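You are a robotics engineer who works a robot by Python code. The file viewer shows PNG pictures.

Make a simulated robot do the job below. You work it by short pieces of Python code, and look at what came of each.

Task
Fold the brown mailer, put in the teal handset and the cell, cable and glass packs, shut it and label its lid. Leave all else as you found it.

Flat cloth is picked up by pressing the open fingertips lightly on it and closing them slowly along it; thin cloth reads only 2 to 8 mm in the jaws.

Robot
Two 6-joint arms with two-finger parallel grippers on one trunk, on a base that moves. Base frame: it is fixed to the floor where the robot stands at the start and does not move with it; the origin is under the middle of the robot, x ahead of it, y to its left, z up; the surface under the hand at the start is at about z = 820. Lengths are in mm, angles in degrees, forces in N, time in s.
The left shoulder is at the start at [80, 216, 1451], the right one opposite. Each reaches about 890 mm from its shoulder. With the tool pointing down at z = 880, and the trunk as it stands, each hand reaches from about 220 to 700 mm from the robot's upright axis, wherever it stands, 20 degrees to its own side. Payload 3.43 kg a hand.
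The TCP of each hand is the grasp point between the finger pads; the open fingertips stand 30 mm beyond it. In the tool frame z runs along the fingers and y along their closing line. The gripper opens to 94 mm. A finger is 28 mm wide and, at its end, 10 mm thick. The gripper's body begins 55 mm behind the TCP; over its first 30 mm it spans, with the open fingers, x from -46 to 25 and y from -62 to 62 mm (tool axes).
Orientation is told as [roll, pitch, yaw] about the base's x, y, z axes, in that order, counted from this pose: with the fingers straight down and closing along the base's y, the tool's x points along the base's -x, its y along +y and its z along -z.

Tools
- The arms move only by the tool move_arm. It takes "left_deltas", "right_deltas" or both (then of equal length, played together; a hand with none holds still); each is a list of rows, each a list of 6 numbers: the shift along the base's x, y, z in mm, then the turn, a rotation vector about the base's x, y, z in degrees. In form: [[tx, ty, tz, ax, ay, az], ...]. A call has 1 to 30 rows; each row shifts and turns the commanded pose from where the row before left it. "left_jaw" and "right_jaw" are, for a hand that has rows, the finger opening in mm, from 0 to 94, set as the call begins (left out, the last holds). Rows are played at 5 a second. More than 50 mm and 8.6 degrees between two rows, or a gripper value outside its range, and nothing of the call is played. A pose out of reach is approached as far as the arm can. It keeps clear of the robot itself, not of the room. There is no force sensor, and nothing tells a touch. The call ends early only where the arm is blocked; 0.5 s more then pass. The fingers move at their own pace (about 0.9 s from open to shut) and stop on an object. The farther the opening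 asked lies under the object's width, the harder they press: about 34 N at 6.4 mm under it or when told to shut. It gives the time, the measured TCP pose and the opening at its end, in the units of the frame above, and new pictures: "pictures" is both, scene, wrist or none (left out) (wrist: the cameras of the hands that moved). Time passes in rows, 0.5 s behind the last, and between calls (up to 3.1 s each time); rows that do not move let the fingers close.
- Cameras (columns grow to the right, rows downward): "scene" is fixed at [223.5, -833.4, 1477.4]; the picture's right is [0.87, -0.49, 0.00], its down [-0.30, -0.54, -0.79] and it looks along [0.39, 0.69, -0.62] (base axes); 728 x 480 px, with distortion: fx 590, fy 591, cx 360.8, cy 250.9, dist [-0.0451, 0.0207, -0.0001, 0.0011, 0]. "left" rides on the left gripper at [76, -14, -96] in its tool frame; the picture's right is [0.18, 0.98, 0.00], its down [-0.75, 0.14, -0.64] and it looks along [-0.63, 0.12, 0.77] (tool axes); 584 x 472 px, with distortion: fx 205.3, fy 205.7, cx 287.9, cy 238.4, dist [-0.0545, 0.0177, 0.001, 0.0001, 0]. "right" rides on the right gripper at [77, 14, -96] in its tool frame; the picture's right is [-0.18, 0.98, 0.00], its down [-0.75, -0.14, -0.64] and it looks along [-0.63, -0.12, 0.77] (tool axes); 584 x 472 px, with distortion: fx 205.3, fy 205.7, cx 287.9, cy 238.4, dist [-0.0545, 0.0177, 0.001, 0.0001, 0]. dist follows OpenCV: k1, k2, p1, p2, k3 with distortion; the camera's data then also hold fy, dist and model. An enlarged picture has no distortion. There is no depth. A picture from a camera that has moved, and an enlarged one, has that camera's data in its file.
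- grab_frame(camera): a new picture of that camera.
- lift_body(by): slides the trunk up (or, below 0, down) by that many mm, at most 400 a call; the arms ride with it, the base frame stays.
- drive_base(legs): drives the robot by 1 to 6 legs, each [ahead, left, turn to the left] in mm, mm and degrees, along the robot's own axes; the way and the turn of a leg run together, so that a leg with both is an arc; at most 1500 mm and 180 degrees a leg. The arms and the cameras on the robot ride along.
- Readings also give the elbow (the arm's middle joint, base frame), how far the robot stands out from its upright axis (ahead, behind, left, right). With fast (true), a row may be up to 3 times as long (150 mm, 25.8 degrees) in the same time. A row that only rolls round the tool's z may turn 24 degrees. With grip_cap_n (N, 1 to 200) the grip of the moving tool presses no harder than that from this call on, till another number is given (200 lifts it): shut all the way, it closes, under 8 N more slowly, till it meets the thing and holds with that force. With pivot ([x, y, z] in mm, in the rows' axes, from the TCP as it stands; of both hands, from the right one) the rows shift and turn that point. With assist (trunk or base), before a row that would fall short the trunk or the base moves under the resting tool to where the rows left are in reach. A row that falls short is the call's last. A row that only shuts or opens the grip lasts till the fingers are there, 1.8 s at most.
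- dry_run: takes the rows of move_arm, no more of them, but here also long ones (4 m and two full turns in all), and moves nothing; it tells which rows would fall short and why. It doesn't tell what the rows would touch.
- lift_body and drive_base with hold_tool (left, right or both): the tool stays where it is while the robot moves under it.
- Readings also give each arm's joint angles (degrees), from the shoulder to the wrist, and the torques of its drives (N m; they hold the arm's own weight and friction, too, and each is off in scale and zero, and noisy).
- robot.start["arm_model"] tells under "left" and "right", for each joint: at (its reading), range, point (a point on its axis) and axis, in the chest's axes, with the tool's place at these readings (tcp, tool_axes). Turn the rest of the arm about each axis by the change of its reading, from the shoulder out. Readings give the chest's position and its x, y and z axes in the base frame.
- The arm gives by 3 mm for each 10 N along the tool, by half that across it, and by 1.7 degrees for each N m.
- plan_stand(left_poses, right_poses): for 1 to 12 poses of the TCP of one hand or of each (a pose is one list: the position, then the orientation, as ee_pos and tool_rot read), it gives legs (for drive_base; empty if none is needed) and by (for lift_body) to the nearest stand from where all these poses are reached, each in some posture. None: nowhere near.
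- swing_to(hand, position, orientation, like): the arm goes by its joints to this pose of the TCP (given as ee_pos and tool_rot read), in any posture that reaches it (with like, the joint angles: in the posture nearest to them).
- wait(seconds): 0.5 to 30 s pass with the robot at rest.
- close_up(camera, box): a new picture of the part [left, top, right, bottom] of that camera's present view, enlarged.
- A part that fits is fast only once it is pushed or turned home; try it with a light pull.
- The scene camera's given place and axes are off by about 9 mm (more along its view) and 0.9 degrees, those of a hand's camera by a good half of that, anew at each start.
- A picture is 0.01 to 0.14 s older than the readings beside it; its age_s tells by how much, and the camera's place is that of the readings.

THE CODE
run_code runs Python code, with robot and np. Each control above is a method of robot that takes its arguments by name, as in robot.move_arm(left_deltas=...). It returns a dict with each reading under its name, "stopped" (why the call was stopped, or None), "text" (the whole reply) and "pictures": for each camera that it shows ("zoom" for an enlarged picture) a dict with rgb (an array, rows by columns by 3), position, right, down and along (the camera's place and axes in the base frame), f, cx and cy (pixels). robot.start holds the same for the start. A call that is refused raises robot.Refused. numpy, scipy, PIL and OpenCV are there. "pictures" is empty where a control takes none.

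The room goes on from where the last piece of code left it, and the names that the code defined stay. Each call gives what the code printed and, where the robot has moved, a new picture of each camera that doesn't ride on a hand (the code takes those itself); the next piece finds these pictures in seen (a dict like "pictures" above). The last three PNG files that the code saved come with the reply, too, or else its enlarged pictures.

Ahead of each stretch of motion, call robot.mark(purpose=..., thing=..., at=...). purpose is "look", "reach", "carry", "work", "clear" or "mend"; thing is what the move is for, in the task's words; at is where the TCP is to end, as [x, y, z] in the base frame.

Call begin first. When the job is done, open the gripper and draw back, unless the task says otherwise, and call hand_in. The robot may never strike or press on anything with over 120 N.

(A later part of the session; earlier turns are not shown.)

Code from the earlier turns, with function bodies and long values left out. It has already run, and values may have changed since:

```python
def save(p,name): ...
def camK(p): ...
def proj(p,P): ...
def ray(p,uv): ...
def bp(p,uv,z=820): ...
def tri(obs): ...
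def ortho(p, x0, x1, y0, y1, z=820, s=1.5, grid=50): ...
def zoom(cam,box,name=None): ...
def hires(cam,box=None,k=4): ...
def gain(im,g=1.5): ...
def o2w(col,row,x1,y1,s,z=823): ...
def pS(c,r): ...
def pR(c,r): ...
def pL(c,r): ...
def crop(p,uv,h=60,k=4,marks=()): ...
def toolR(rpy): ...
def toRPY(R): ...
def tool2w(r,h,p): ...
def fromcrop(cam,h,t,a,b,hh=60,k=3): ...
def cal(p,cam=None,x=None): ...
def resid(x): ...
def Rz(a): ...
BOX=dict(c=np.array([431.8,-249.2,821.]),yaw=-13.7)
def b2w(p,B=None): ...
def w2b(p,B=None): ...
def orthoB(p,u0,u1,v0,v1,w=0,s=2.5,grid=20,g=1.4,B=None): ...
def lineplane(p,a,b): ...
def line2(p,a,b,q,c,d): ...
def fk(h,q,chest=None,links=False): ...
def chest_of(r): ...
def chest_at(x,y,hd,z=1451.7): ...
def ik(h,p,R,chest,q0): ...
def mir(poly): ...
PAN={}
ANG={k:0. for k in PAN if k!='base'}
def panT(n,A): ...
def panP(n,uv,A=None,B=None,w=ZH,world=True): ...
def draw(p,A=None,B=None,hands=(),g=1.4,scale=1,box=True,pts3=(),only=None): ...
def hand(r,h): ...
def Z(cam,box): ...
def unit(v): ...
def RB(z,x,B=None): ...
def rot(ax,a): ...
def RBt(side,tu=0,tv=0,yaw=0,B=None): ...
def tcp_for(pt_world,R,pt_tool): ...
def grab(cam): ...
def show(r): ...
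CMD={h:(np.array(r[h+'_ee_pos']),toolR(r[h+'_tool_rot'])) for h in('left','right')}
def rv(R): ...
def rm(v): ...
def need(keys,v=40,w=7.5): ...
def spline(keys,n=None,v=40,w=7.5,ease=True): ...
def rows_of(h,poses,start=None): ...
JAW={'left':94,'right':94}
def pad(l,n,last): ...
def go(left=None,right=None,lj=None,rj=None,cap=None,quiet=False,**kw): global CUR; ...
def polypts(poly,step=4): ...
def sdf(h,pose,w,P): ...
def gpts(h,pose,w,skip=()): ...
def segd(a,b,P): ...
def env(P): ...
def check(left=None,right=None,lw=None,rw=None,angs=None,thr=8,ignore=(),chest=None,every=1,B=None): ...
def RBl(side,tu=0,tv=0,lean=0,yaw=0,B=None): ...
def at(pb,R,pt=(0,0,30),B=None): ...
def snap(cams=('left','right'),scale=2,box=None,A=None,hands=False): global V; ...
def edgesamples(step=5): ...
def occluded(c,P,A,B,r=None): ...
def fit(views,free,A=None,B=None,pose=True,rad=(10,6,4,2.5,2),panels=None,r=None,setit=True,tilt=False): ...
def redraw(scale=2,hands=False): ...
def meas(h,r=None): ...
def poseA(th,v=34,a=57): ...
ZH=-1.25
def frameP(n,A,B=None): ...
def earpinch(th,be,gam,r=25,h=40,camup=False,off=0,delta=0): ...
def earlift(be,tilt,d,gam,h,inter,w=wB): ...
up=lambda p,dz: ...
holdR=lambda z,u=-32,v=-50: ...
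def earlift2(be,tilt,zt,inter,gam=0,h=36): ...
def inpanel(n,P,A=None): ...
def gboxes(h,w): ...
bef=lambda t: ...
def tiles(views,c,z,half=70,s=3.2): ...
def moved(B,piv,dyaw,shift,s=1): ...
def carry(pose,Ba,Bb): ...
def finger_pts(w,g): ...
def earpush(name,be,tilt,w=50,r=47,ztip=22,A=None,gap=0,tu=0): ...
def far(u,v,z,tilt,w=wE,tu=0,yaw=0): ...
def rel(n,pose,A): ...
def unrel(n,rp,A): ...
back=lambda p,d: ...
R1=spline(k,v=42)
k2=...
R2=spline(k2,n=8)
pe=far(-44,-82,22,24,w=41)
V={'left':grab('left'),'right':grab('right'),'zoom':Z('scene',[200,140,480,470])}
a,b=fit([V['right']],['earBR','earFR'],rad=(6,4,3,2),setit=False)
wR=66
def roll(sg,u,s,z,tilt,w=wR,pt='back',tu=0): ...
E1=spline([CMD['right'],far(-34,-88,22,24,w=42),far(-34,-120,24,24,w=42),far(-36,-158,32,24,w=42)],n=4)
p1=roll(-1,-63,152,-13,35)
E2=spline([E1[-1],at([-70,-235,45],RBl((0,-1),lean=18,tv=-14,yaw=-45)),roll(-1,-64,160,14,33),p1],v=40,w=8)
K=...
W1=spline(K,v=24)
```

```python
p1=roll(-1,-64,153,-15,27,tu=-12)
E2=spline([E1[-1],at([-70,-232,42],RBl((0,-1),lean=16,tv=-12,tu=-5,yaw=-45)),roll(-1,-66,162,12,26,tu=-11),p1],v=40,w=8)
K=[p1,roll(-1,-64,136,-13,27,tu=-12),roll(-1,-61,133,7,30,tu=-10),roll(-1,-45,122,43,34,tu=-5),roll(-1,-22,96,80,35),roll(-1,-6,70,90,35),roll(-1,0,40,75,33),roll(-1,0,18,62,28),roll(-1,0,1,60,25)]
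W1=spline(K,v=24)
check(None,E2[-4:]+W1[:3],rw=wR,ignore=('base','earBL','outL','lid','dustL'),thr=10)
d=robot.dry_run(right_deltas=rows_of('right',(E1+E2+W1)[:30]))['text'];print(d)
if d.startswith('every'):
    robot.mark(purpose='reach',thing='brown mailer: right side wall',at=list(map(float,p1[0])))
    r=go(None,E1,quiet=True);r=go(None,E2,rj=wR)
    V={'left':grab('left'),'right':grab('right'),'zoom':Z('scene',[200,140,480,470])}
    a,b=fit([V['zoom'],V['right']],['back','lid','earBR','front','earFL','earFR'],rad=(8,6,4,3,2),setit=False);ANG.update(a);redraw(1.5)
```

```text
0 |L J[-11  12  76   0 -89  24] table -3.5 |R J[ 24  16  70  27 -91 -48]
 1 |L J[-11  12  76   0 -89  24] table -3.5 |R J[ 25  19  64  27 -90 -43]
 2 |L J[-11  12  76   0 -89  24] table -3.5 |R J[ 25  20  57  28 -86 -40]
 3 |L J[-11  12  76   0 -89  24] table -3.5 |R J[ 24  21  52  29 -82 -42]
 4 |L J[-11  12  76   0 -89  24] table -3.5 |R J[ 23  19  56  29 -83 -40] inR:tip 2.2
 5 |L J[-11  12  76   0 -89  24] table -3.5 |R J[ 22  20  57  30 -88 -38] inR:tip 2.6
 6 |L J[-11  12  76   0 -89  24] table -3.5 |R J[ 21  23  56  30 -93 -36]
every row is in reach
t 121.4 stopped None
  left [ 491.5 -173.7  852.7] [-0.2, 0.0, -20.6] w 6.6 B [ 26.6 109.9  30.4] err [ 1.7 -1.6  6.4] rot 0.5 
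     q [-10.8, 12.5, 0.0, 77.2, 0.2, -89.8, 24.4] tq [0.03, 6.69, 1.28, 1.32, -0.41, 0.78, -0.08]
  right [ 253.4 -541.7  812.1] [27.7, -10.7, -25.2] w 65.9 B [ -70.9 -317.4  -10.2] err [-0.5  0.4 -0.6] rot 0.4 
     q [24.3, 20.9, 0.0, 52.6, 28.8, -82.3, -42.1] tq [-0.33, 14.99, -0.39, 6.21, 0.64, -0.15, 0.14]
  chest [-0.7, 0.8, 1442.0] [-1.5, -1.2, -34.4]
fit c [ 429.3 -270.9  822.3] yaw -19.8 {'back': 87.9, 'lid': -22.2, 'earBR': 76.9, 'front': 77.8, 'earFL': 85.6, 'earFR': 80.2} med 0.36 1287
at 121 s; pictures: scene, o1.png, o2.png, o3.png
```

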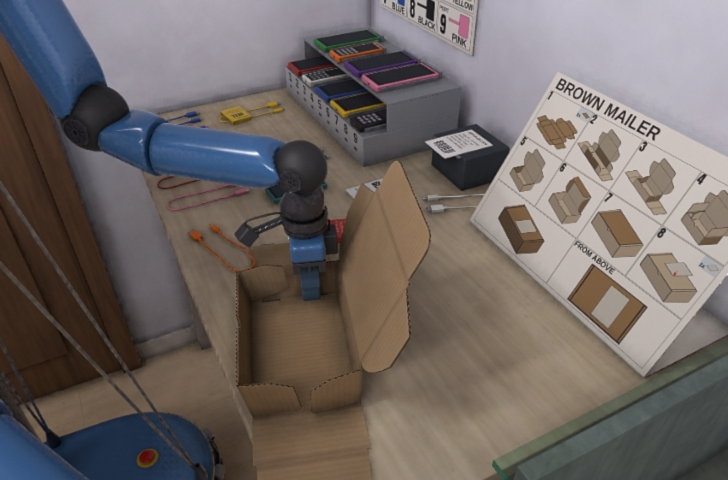

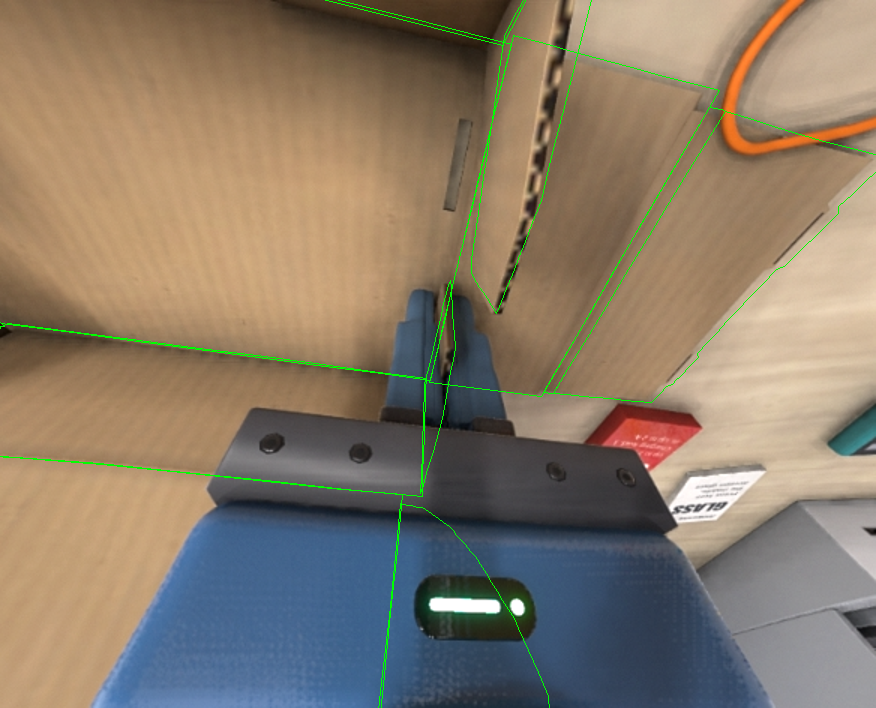

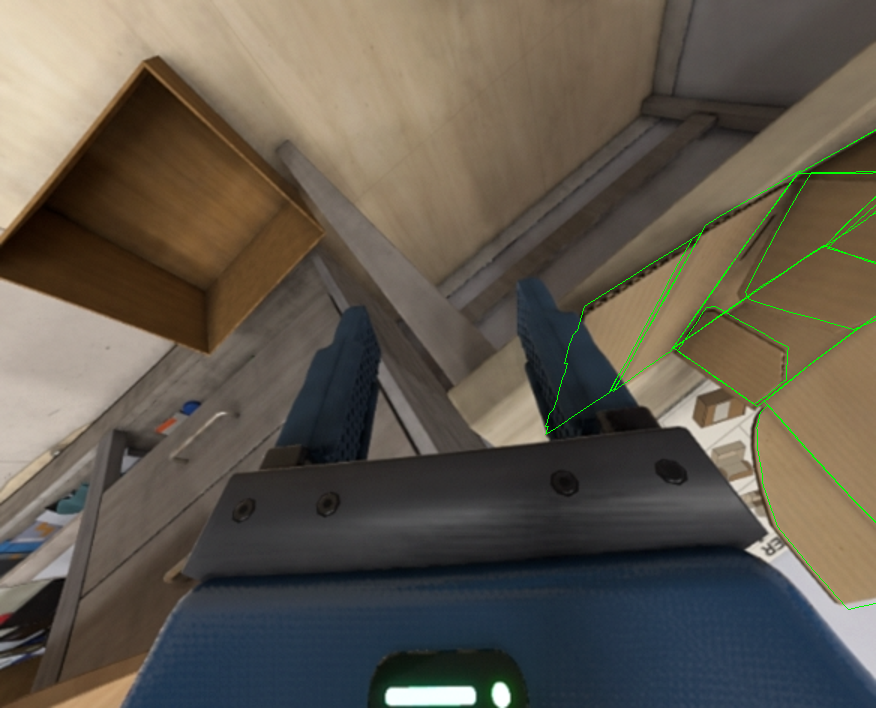

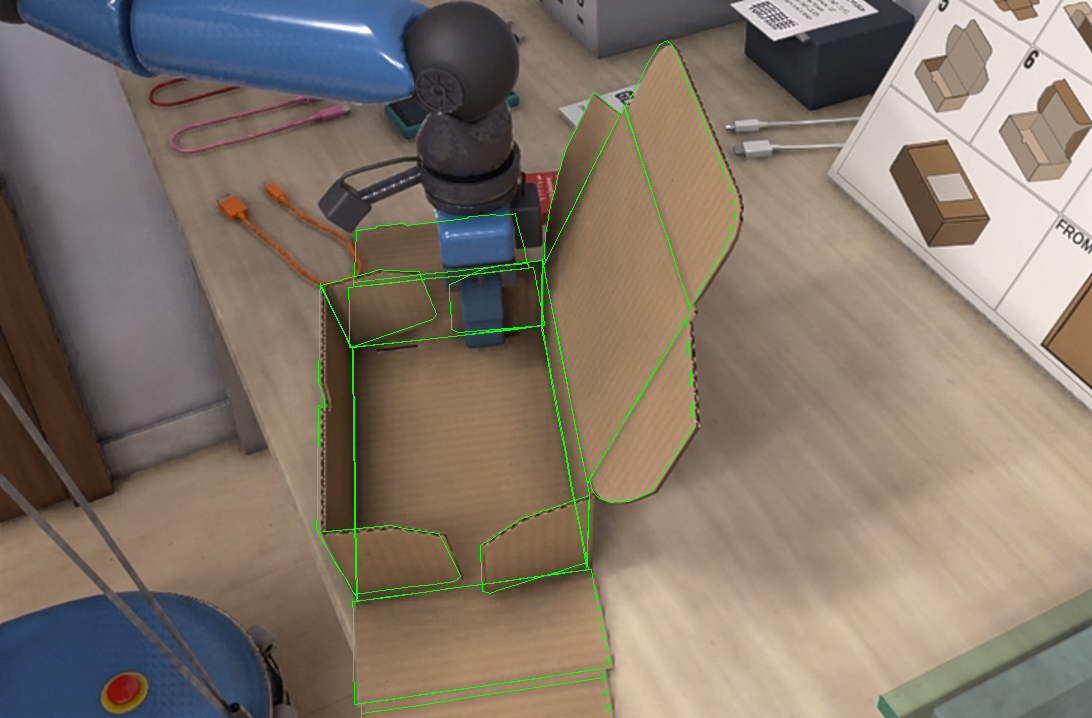

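```python
BOX['c'][:2]=[429.3,-270.5];BOX['yaw']=-19.85
K=[CMD['right'],roll(-1,-64,136,-13,27,tu=-12),roll(-1,-61,133,7,30,tu=-10),roll(-1,-45,122,43,34,tu=-5),roll(-1,-22,96,80,35),roll(-1,-6,70,90,35),roll(-1,0,40,75,33),roll(-1,0,18,62,28),roll(-1,0,1,60,25)]
W1=spline(K,v=22)
robot.mark(purpose='work',thing='brown mailer: right side wall',at=list(map(float,W1[-1][0])))
r=go(None,W1[:7])
print(w2b(meas('right')[0]+meas('right')[1]@[0,43,30]))
ANG.update(outR=35,rimR=17,inR=17)
V={'left':grab('left'),'right':grab('right'),'zoom':Z('scene',[200,200,480,480])}
a,b=fit([V['zoom'],V['right']],['outR','rimR+inR'],rad=(25,14,8,4,3,2),pose=False);redraw(1.5)
```

```text
t 123.1 stopped None
  left [ 493.2 -170.5  852. ] [-0.4, -0.1, -20.2] w 6.7 B [ 26.1 115.8  29.7] err [3.4 1.6 5.7] rot 0.9 
     q [-10.5, 12.5, 0.0, 77.3, 0.4, -89.8, 24.6] tq [-2.73, 5.82, 1.28, 1.53, 0.63, 0.81, -0.4]
  right [ 330.8 -499.9  907.6] [34.8, -0.1, -19.3] w 65.3 B [ -14.8 -249.2   85.3] err [-0.4  1.4  0.4] rot 0.6 
     q [13.7, 29.2, 0.0, 55.1, 30.7, -101.1, -27.1] tq [-1.12, 18.86, -0.31, 6.31, 1.4, -0.1, 0.29]
  chest [0.1, 1.5, 1441.0] [-1.5, -1.1, -34.4]
[ -15.26 -196.79   85.21]
fit c [ 429.3 -270.5  822.3] yaw -19.9 {'outR': 41.8, 'rimR+inR': 8.9} med 0.71 933
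at 123 s; pictures: scene, o1.png, o2.png, o3.png
```

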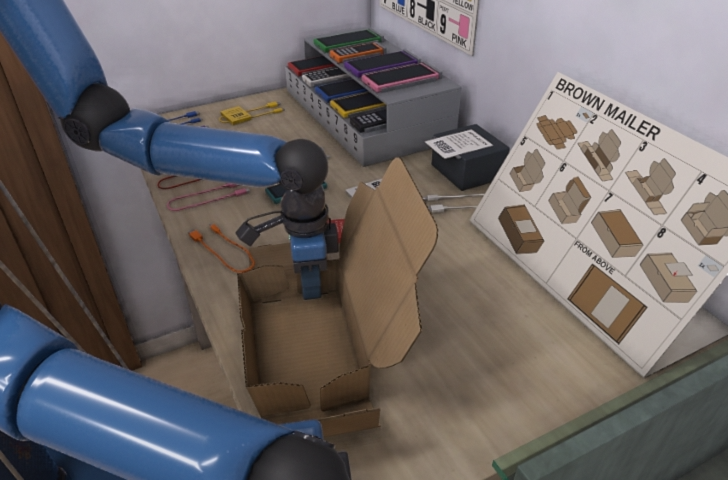

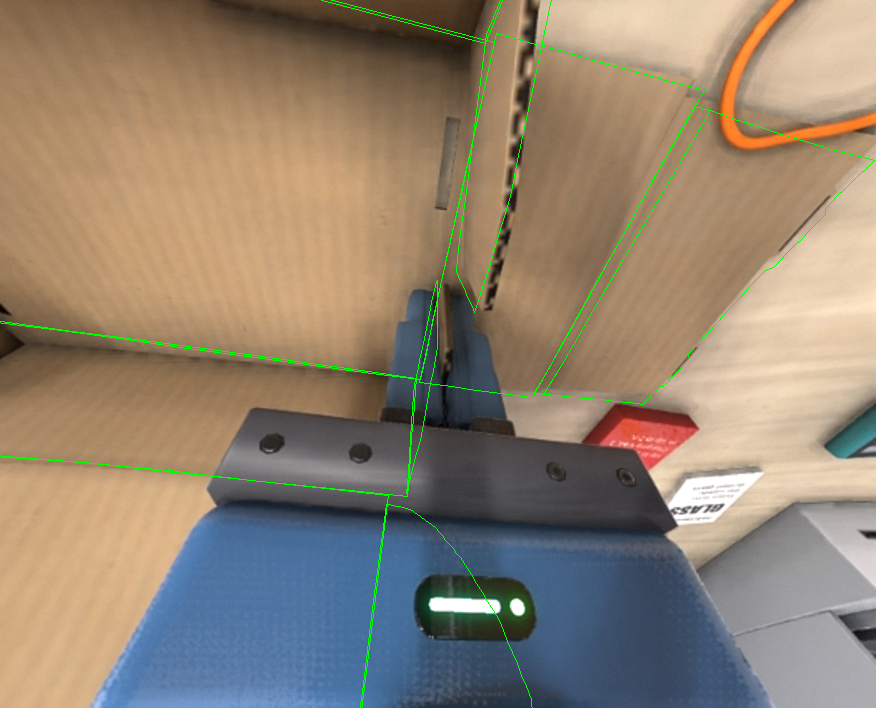

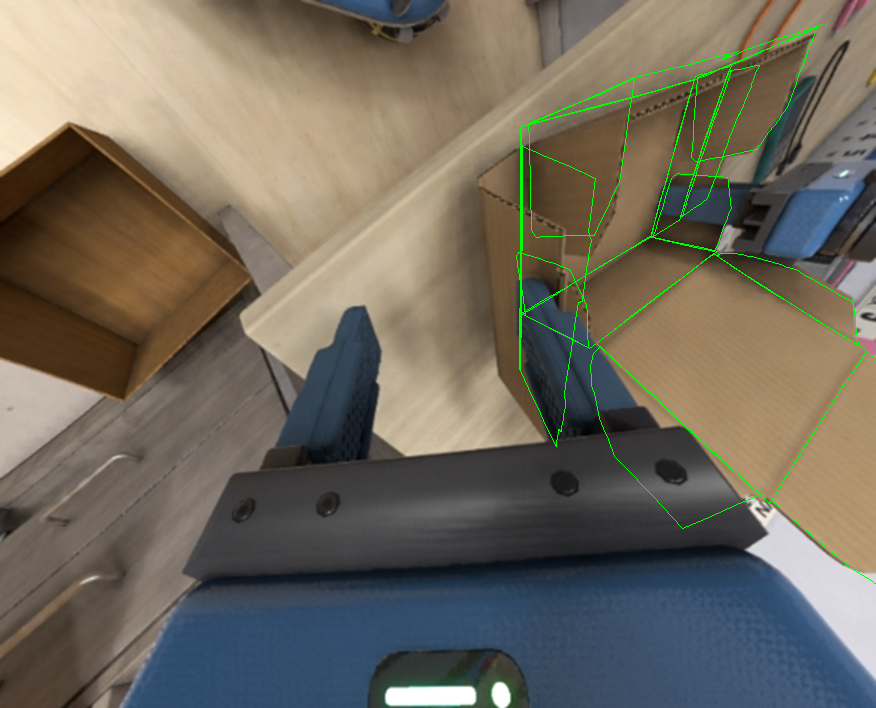

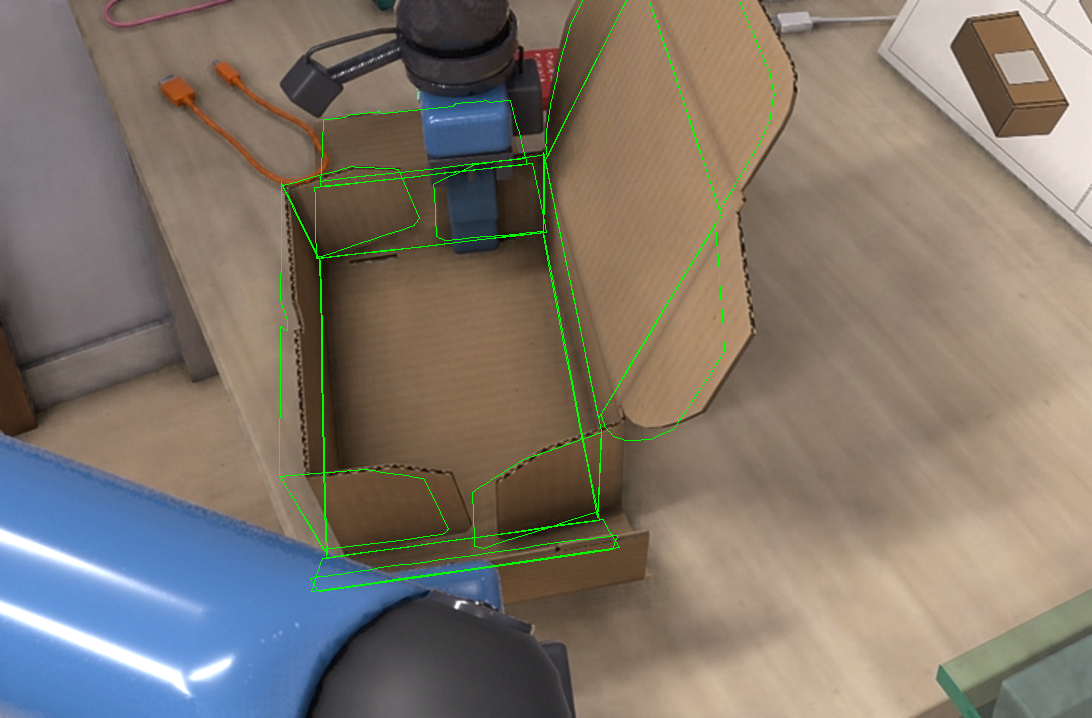

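```python
BOX['c'][:2]=[438,-266];BOX['yaw']=-16.5;ANG.update(outR=24,rimR=28,inR=28)
V['z2']=Z('scene',[240,350,400,460]);V['zr']=Z('right',[280,40,480,260])
fit([V['zoom'],V['right'],V['z2'],V['zr']],['outR','rimR+inR','back','lid','earBR','front','earFR'],rad=(14,10,8,4,3,2))
V={k:V[k] for k in('zr','zoom','z2')};redraw(1.5)
```

```text
fit c [ 434.3 -272.3  822.3] yaw -17.1 {'outR': 26.3, 'rimR+inR': 23.1, 'back': 86.4, 'lid': -21.1, 'earBR': 79.9, 'front': 78.8, 'earFR': 83.7} med 0.49 2226
at 123 s; pictures: o1.png, o2.png, o3.png
```

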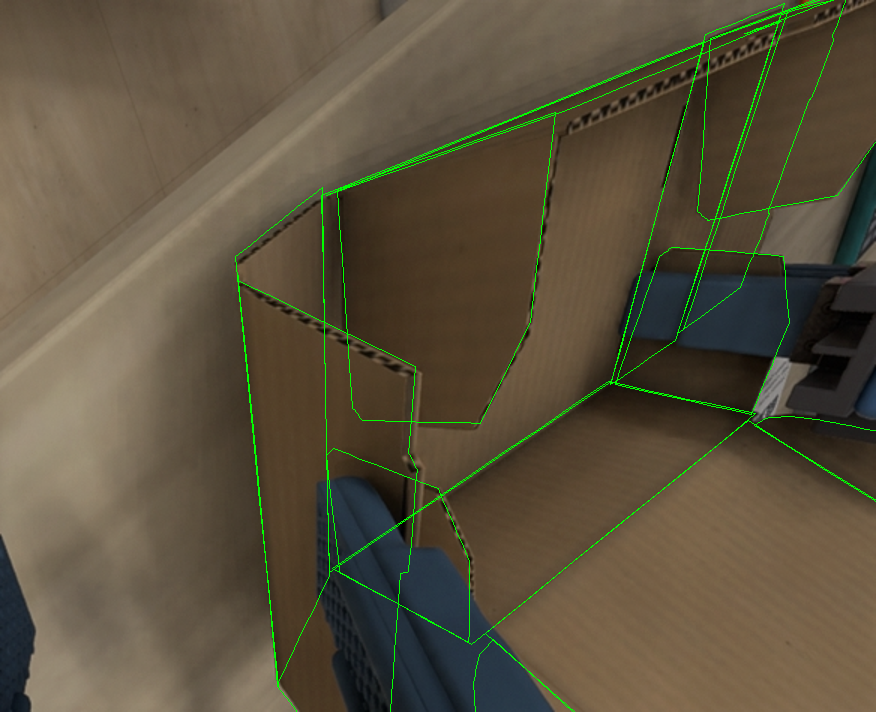

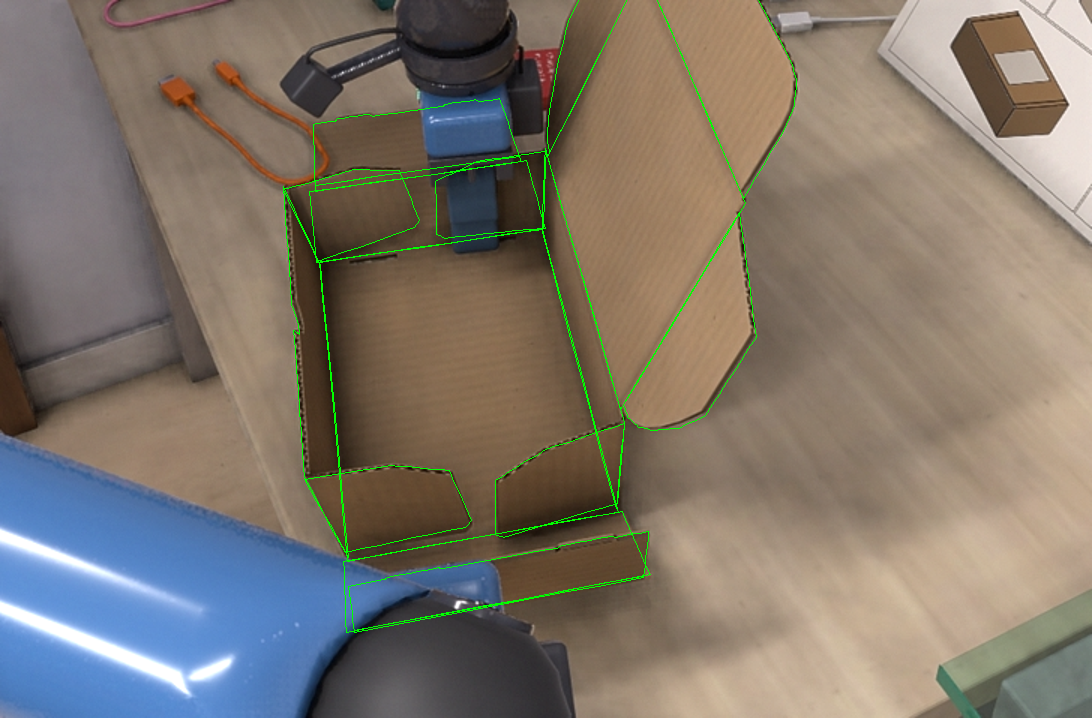

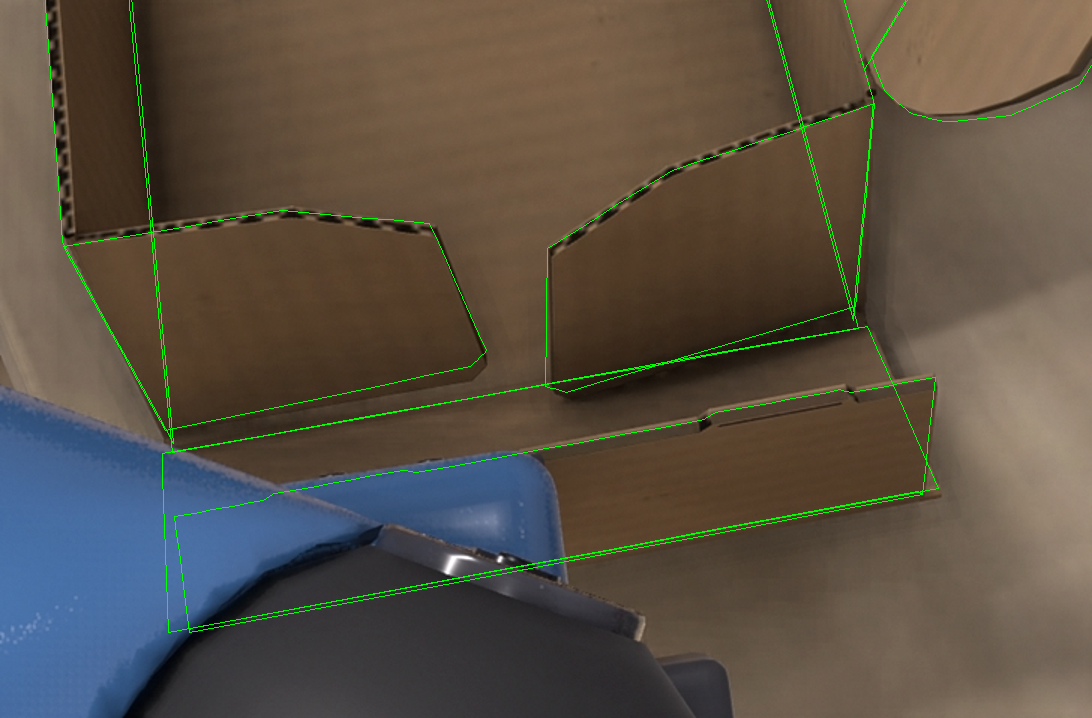

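```python
BOX['c'][:2]=[435,-270.5];BOX['yaw']=-17.1
c=w2b(CMD['right'][0]+CMD['right'][1]@[0,43,30]);print(c)
U0=c[0]
arc=lambda r,a:(r*np.cos(np.radians(a)),r*np.sin(np.radians(a)))
K=[CMD['right'],roll(-1,U0,75,62,33),roll(-1,U0,*arc(97,52),33),roll(-1,U0,*arc(97,66),32),roll(-1,U0,*arc(96,80),30)]
W2=spline(K,v=18)
check(None,W2,rw=wR,ignore=('base','earBL','outL','lid','dustL','outR','rimR','inR'),thr=12)
r=go(None,W2)
ANG.update(outR=60,rimR=27,inR=27)
V={'right':grab('right'),'zr':Z('right',[280,40,480,260]),'zoom':Z('scene',[200,200,480,480])}
fit(list(V.values()),['outR','rimR+inR','earBR','front','earFR'],rad=(18,12,8,4,3,2));redraw(1.5)
```

```text
[ -28.86 -198.72   84.95]
 0 |L J[-11  12  76   0 -89  24] table -3.5 |R J[ 13  30  52  30 -98 -29]
 1 |L J[-11  12  76   0 -89  24] table -3.5 |R J[ 12  30  50  29 -97 -30]
 2 |L J[-11  12  76   0 -89  24] table -3.5 |R J[ 11  28  55  29 -99 -27]
 3 |L J[-11  12  76   0 -89  24] table -3.5 |R J[  10   26   60   29 -101  -25]
 4 |L J[-11  12  76   0 -89  24] table -3.5 |R J[   8   25   65   29 -102  -22]
 5 |L J[-11  12  76   0 -89  24] table -3.5 |R J[   6   23   69   29 -103  -19]
 6 |L J[-11  12  76   0 -89  24] table -3.5 |R J[   5   22   70   28 -103  -18]
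t 125.0 stopped None
  left [ 492.2 -174.3  853.7] [-0.9, 0.1, -20.6] w 6.6 B [ 26.4 108.8  31.4] err [ 2.4 -2.2  7.4] rot 1.0 
     q [-10.3, 12.5, 0.0, 77.3, 0.9, -89.6, 24.0] tq [-2.08, 5.87, 1.22, 1.03, 0.19, 0.48, -0.13]
  right [ 353.8 -435.3  918. ] [29.7, -0.4, -17.1] w 65.4 B [ -29.2 -181.4   95.7] err [-0.1  0.6 -2.1] rot 0.5 
     q [5.0, 22.0, 0.0, 70.6, 28.3, -102.8, -18.3] tq [-1.75, 16.95, -0.45, 6.73, 1.47, -0.01, 0.24]
  chest [-0.7, 0.6, 1442.3] [-1.5, -1.2, -34.4]
fit c [ 431.8 -272.3  822.3] yaw -17.9 {'outR': 58.9, 'rimR+inR': 25.1, 'earBR': 25.2, 'front': 79.6, 'earFR': 95.8} med 0.50 1318
at 125 s; pictures: scene, o1.png, o2.png, o3.png
```

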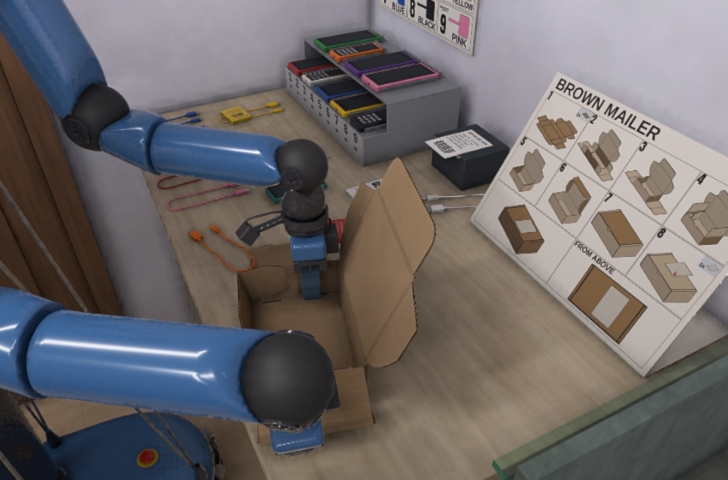

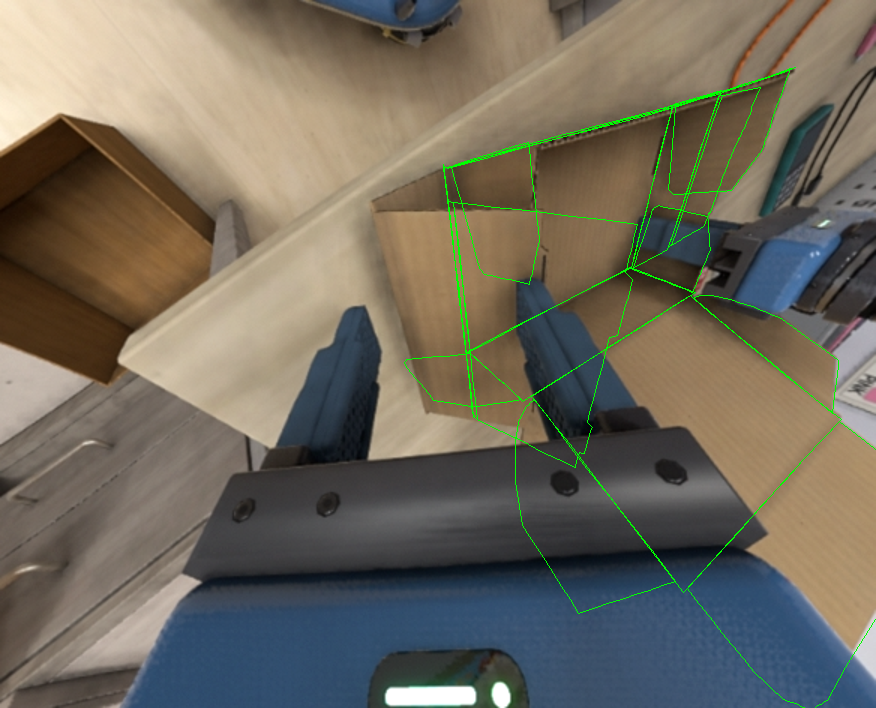

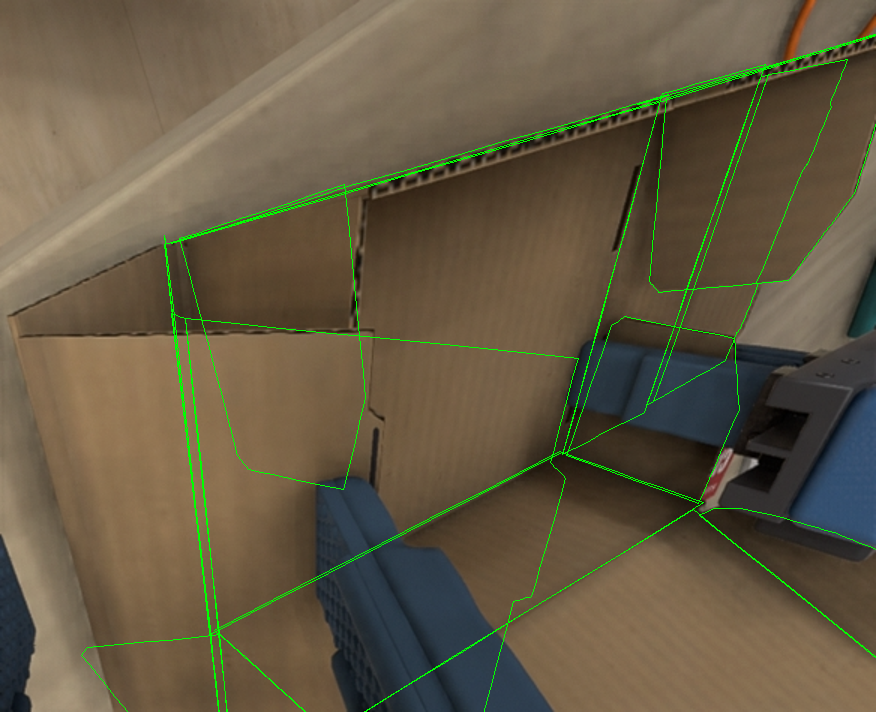

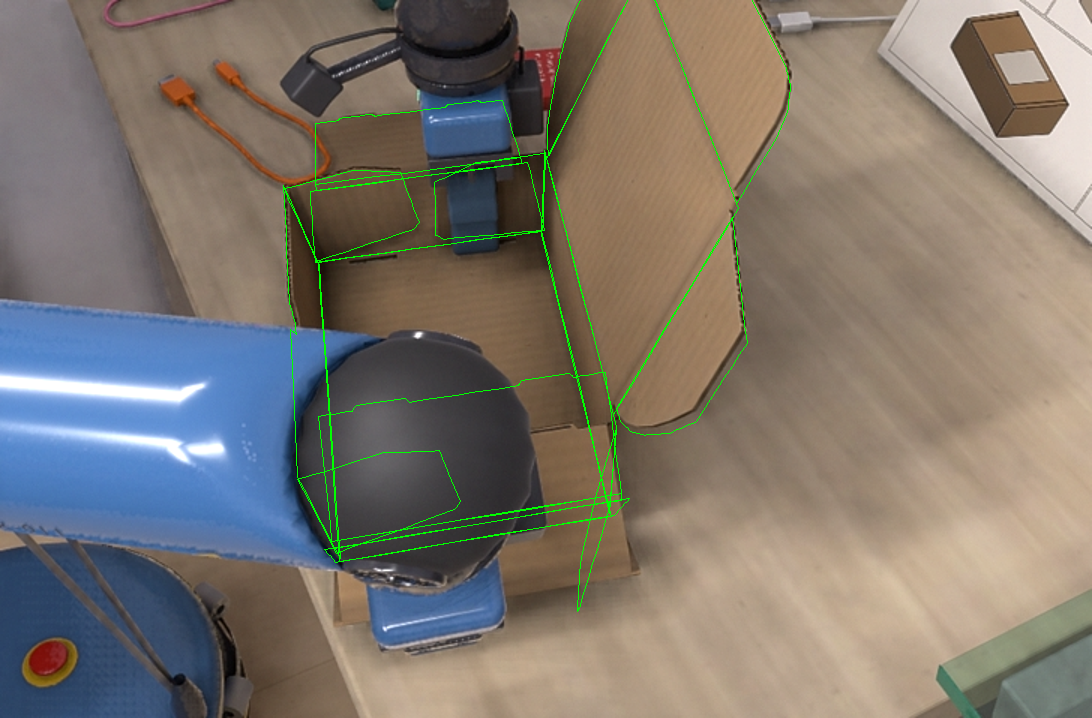

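```python
ANG.update(outR=30,rimR=48,inR=48,earBR=81,earFR=84,front=79)
V['z2']=Z('scene',[320,340,400,450])
fit(list(V.values()),['outR','rimR+inR'],rad=(18,12,8,4,3,2))
V={k:V[k] for k in('zr','zoom','z2')};redraw(1.5)
save(gain(V['z2']['rgb'],1.8),'o4.png')
print(w2b(meas('right')[0]+meas('right')[1]@[0,43,30]))
```

```text
fit c [ 432.  -272.3  822.3] yaw -17.9 {'outR': 28.3, 'rimR+inR': 50.6} med 0.45 1676
[ -24.99 -126.96   90.95]
at 125 s; pictures: o2.png, o3.png, o4.png
```

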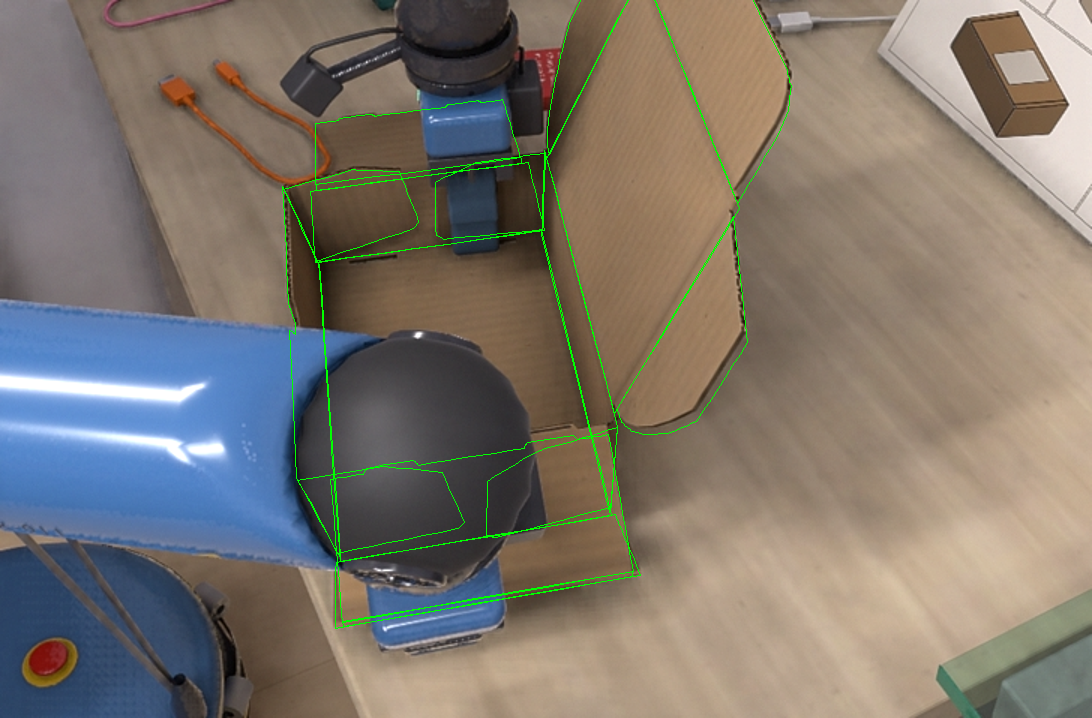

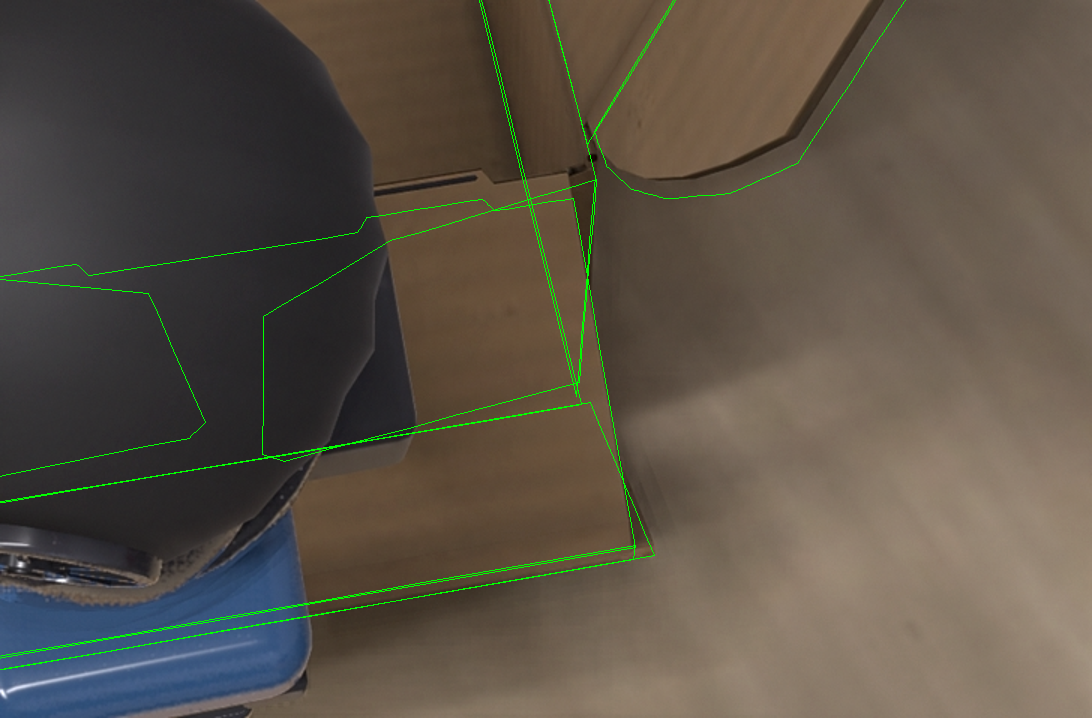

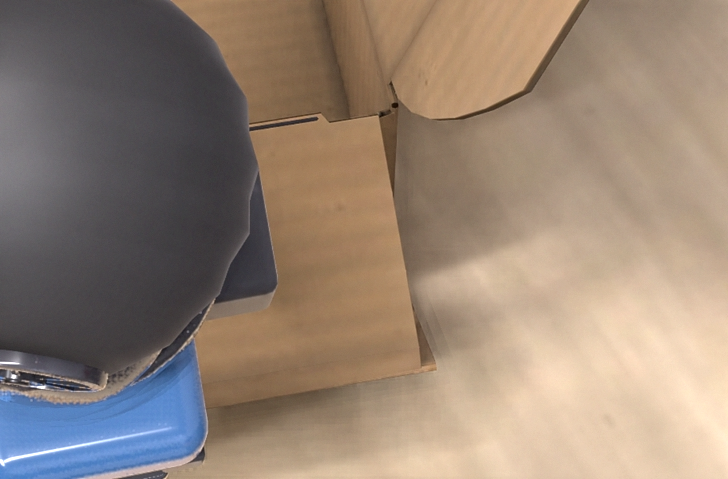

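```python
BOX['c'][:2]=[433,-271.5];BOX['yaw']=-17.8
LH=CMD['left']
def leanL(a,dz=0):
    Q=rot(Rz(BOX['yaw'])@[0,1,0],a);o=b2w([71,0,ZH]);p=up(LH,dz)
    return (o+Q@(p[0]-o),Q@p[1])
U0=-18
K=[CMD['right'],roll(-1,-24,35,84,29),roll(-1,-22,65,81,26),roll(-1,-20,100,74,22),roll(-1,U0,101,50,20),roll(-1,U0,90,37,20)]
W3=spline(K,v=28)
Lp=[LH]*(len(W3)-3)+[leanL(2,1.5),leanL(6,3),leanL(9,3)]
check(Lp,W3,rw=wR,ignore=('base','earBL','outL','lid','dustL','outR','rimR','inR'),thr=12,every=2)
robot.mark(purpose='mend',thing='brown mailer: right side wall',at=list(map(float,W3[-1][0])))
r=go(Lp,W3)
ANG.update(outR=15,rimR=27,inR=27,back=78,earBR=79,earFR=82)
V={'right':grab('right'),'zr':Z('right',[280,40,480,260]),'zoom':Z('scene',[200,200,480,480])}
fit(list(V.values()),['outR','rimR+inR','back','lid','earBR','front','earFR'],rad=(12,8,4,3,2));redraw(1.5)
```

```text
0 |L J[-11  12  76   0 -88  24] table -3.5 |R J[   6   23   67   27 -102  -20]
 2 |L J[-11  12  76   0 -88  24] table -3.5 |R J[  10   27   63   22 -100  -24]
 4 |L J[-10  16  72   3 -94  23] table 2.9 |R J[ 10  28  56  18 -93 -27]
 5 |L J[ -9  18  69   4 -96  22] table 4.6 |R J[  9  28  55  18 -92 -26] table 8.8
t 126.6 stopped None
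  left [ 498.3 -174.2  858.3] [-0.5, 8.1, -20.8] w 6.6 B [ 32.4 112.6  36. ] err [ 3.7 -0.5  2. ] rot 0.9 
     q [-8.7, 17.9, 0.0, 70.4, 3.6, -95.6, 22.4] tq [-2.26, 9.52, 1.23, 3.21, 0.32, -0.52, -0.07]
  right [ 339.1 -511.3  874.8] [20.8, -0.1, -17.4] w 65.3 B [ -16.1 -257.    52.5] err [ 0.8 -3.8  3.3] rot 0.9 
     q [9.4, 28.5, 0.0, 54.6, 18.6, -92.4, -27.0] tq [-2.69, 13.32, -0.17, 3.24, 0.52, 0.04, 0.17]
  chest [-1.2, 0.2, 1440.6] [-1.5, -1.4, -34.4]
fit c [ 433.2 -273.4  822.3] yaw -17.5 {'outR': 24.4, 'rimR+inR': 16.3, 'back': 78.9, 'lid': -21.9, 'earBR': 78.6, 'front': 79.0, 'earFR': 80.0} med 0.37 1209
at 127 s; pictures: scene, o1.png, o2.png, o3.png
```

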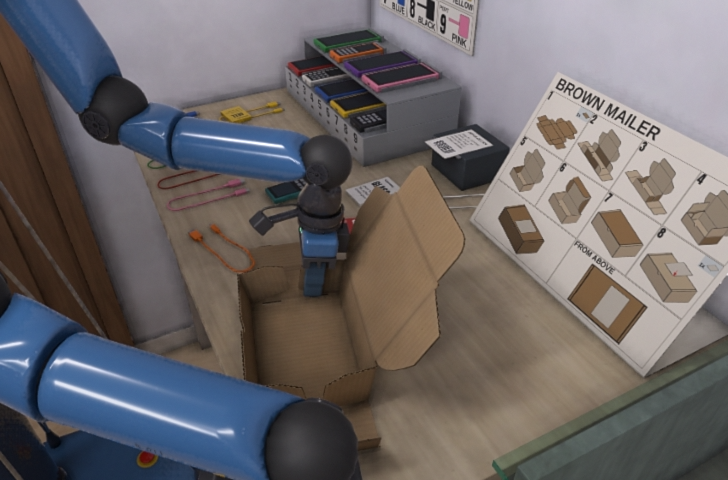

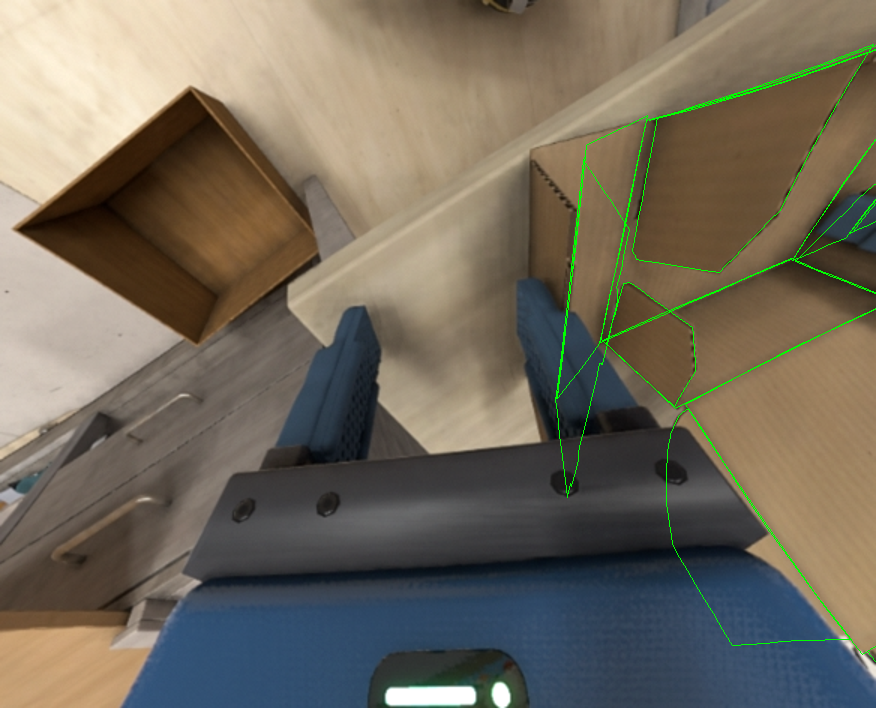

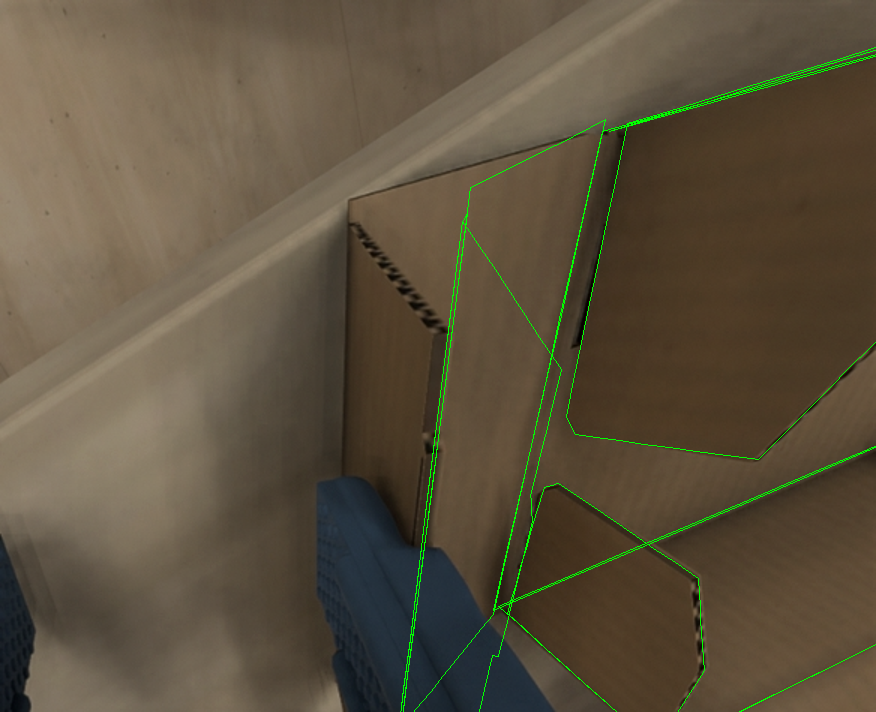

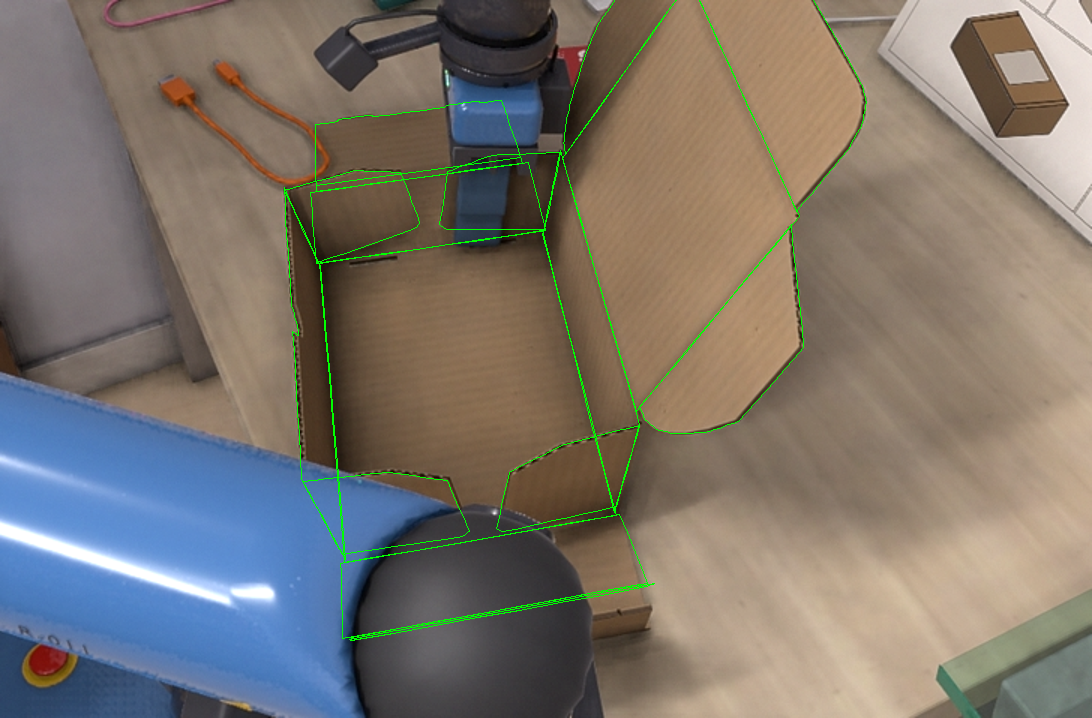

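```python
import inspect
print(BOX, ANG)
print(PAN.keys() if hasattr(PAN,'keys') else PAN)
print(CMD, JAW)
r=robot.grab_frame(camera='right')
from PIL import Image
Image.fromarray(r['pictures']['right']['rgb']).resize((1168,944),Image.LANCZOS).save('r.png')
r=robot.grab_frame(camera='left')
Image.fromarray(r['pictures']['left']['rgb']).resize((1168,944),Image.LANCZOS).save('l.png')
r=robot.grab_frame(camera='scene')
Image.fromarray(r['pictures']['scene']['rgb']).resize((1456,960),Image.LANCZOS).save('s.png')
```

```text
<lambda> (r, a)
{'c': array([ 433.2 , -273.39,  822.3 ]), 'yaw': np.float64(-17.458462519595933)} {'front': np.float64(78.97297666560507), 'back': np.float64(78.85772675418468), 'lid': np.float64(-21.88583034821317), 'tuck': np.float64(0.13629137313714024), 'earBL': 90, 'earFL': np.float64(85.55836699632289), 'dustL': 0.0, 'outL': 0.0, 'rimL': 0.0, 'inL': 0.0, 'earBR': np.float64(78.60590481444038), 'earFR': np.float64(79.99483818370739), 'dustR': 0.0, 'outR': np.float64(24.42882888594308), 'rimR': np.float64(16.278216866303254), 'inR': np.float64(16.278216866303254)}
dict_keys(['base', 'front', 'back', 'lid', 'tuck', 'earBL', 'earFL', 'dustL', 'outL', 'rimL', 'inL', 'earBR', 'earFR', 'dustR', 'outR', 'rimR', 'inR'])
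{'left': (array([ 494.58, -173.66,  856.35]), array([[-0.92,  0.36, -0.15],
       [ 0.36,  0.93,  0.05],
       [ 0.16, -0.01, -0.99]])), 'right': (array([ 338.32, -507.52,  871.53]), array([[-0.95,  0.29,  0.1 ],
       [ 0.31,  0.89,  0.33],
       [ 0.  ,  0.34, -0.94]]))} {'left': 0, 'right': 66}
at 127 s; pictures: r.png, l.png, s.png
```

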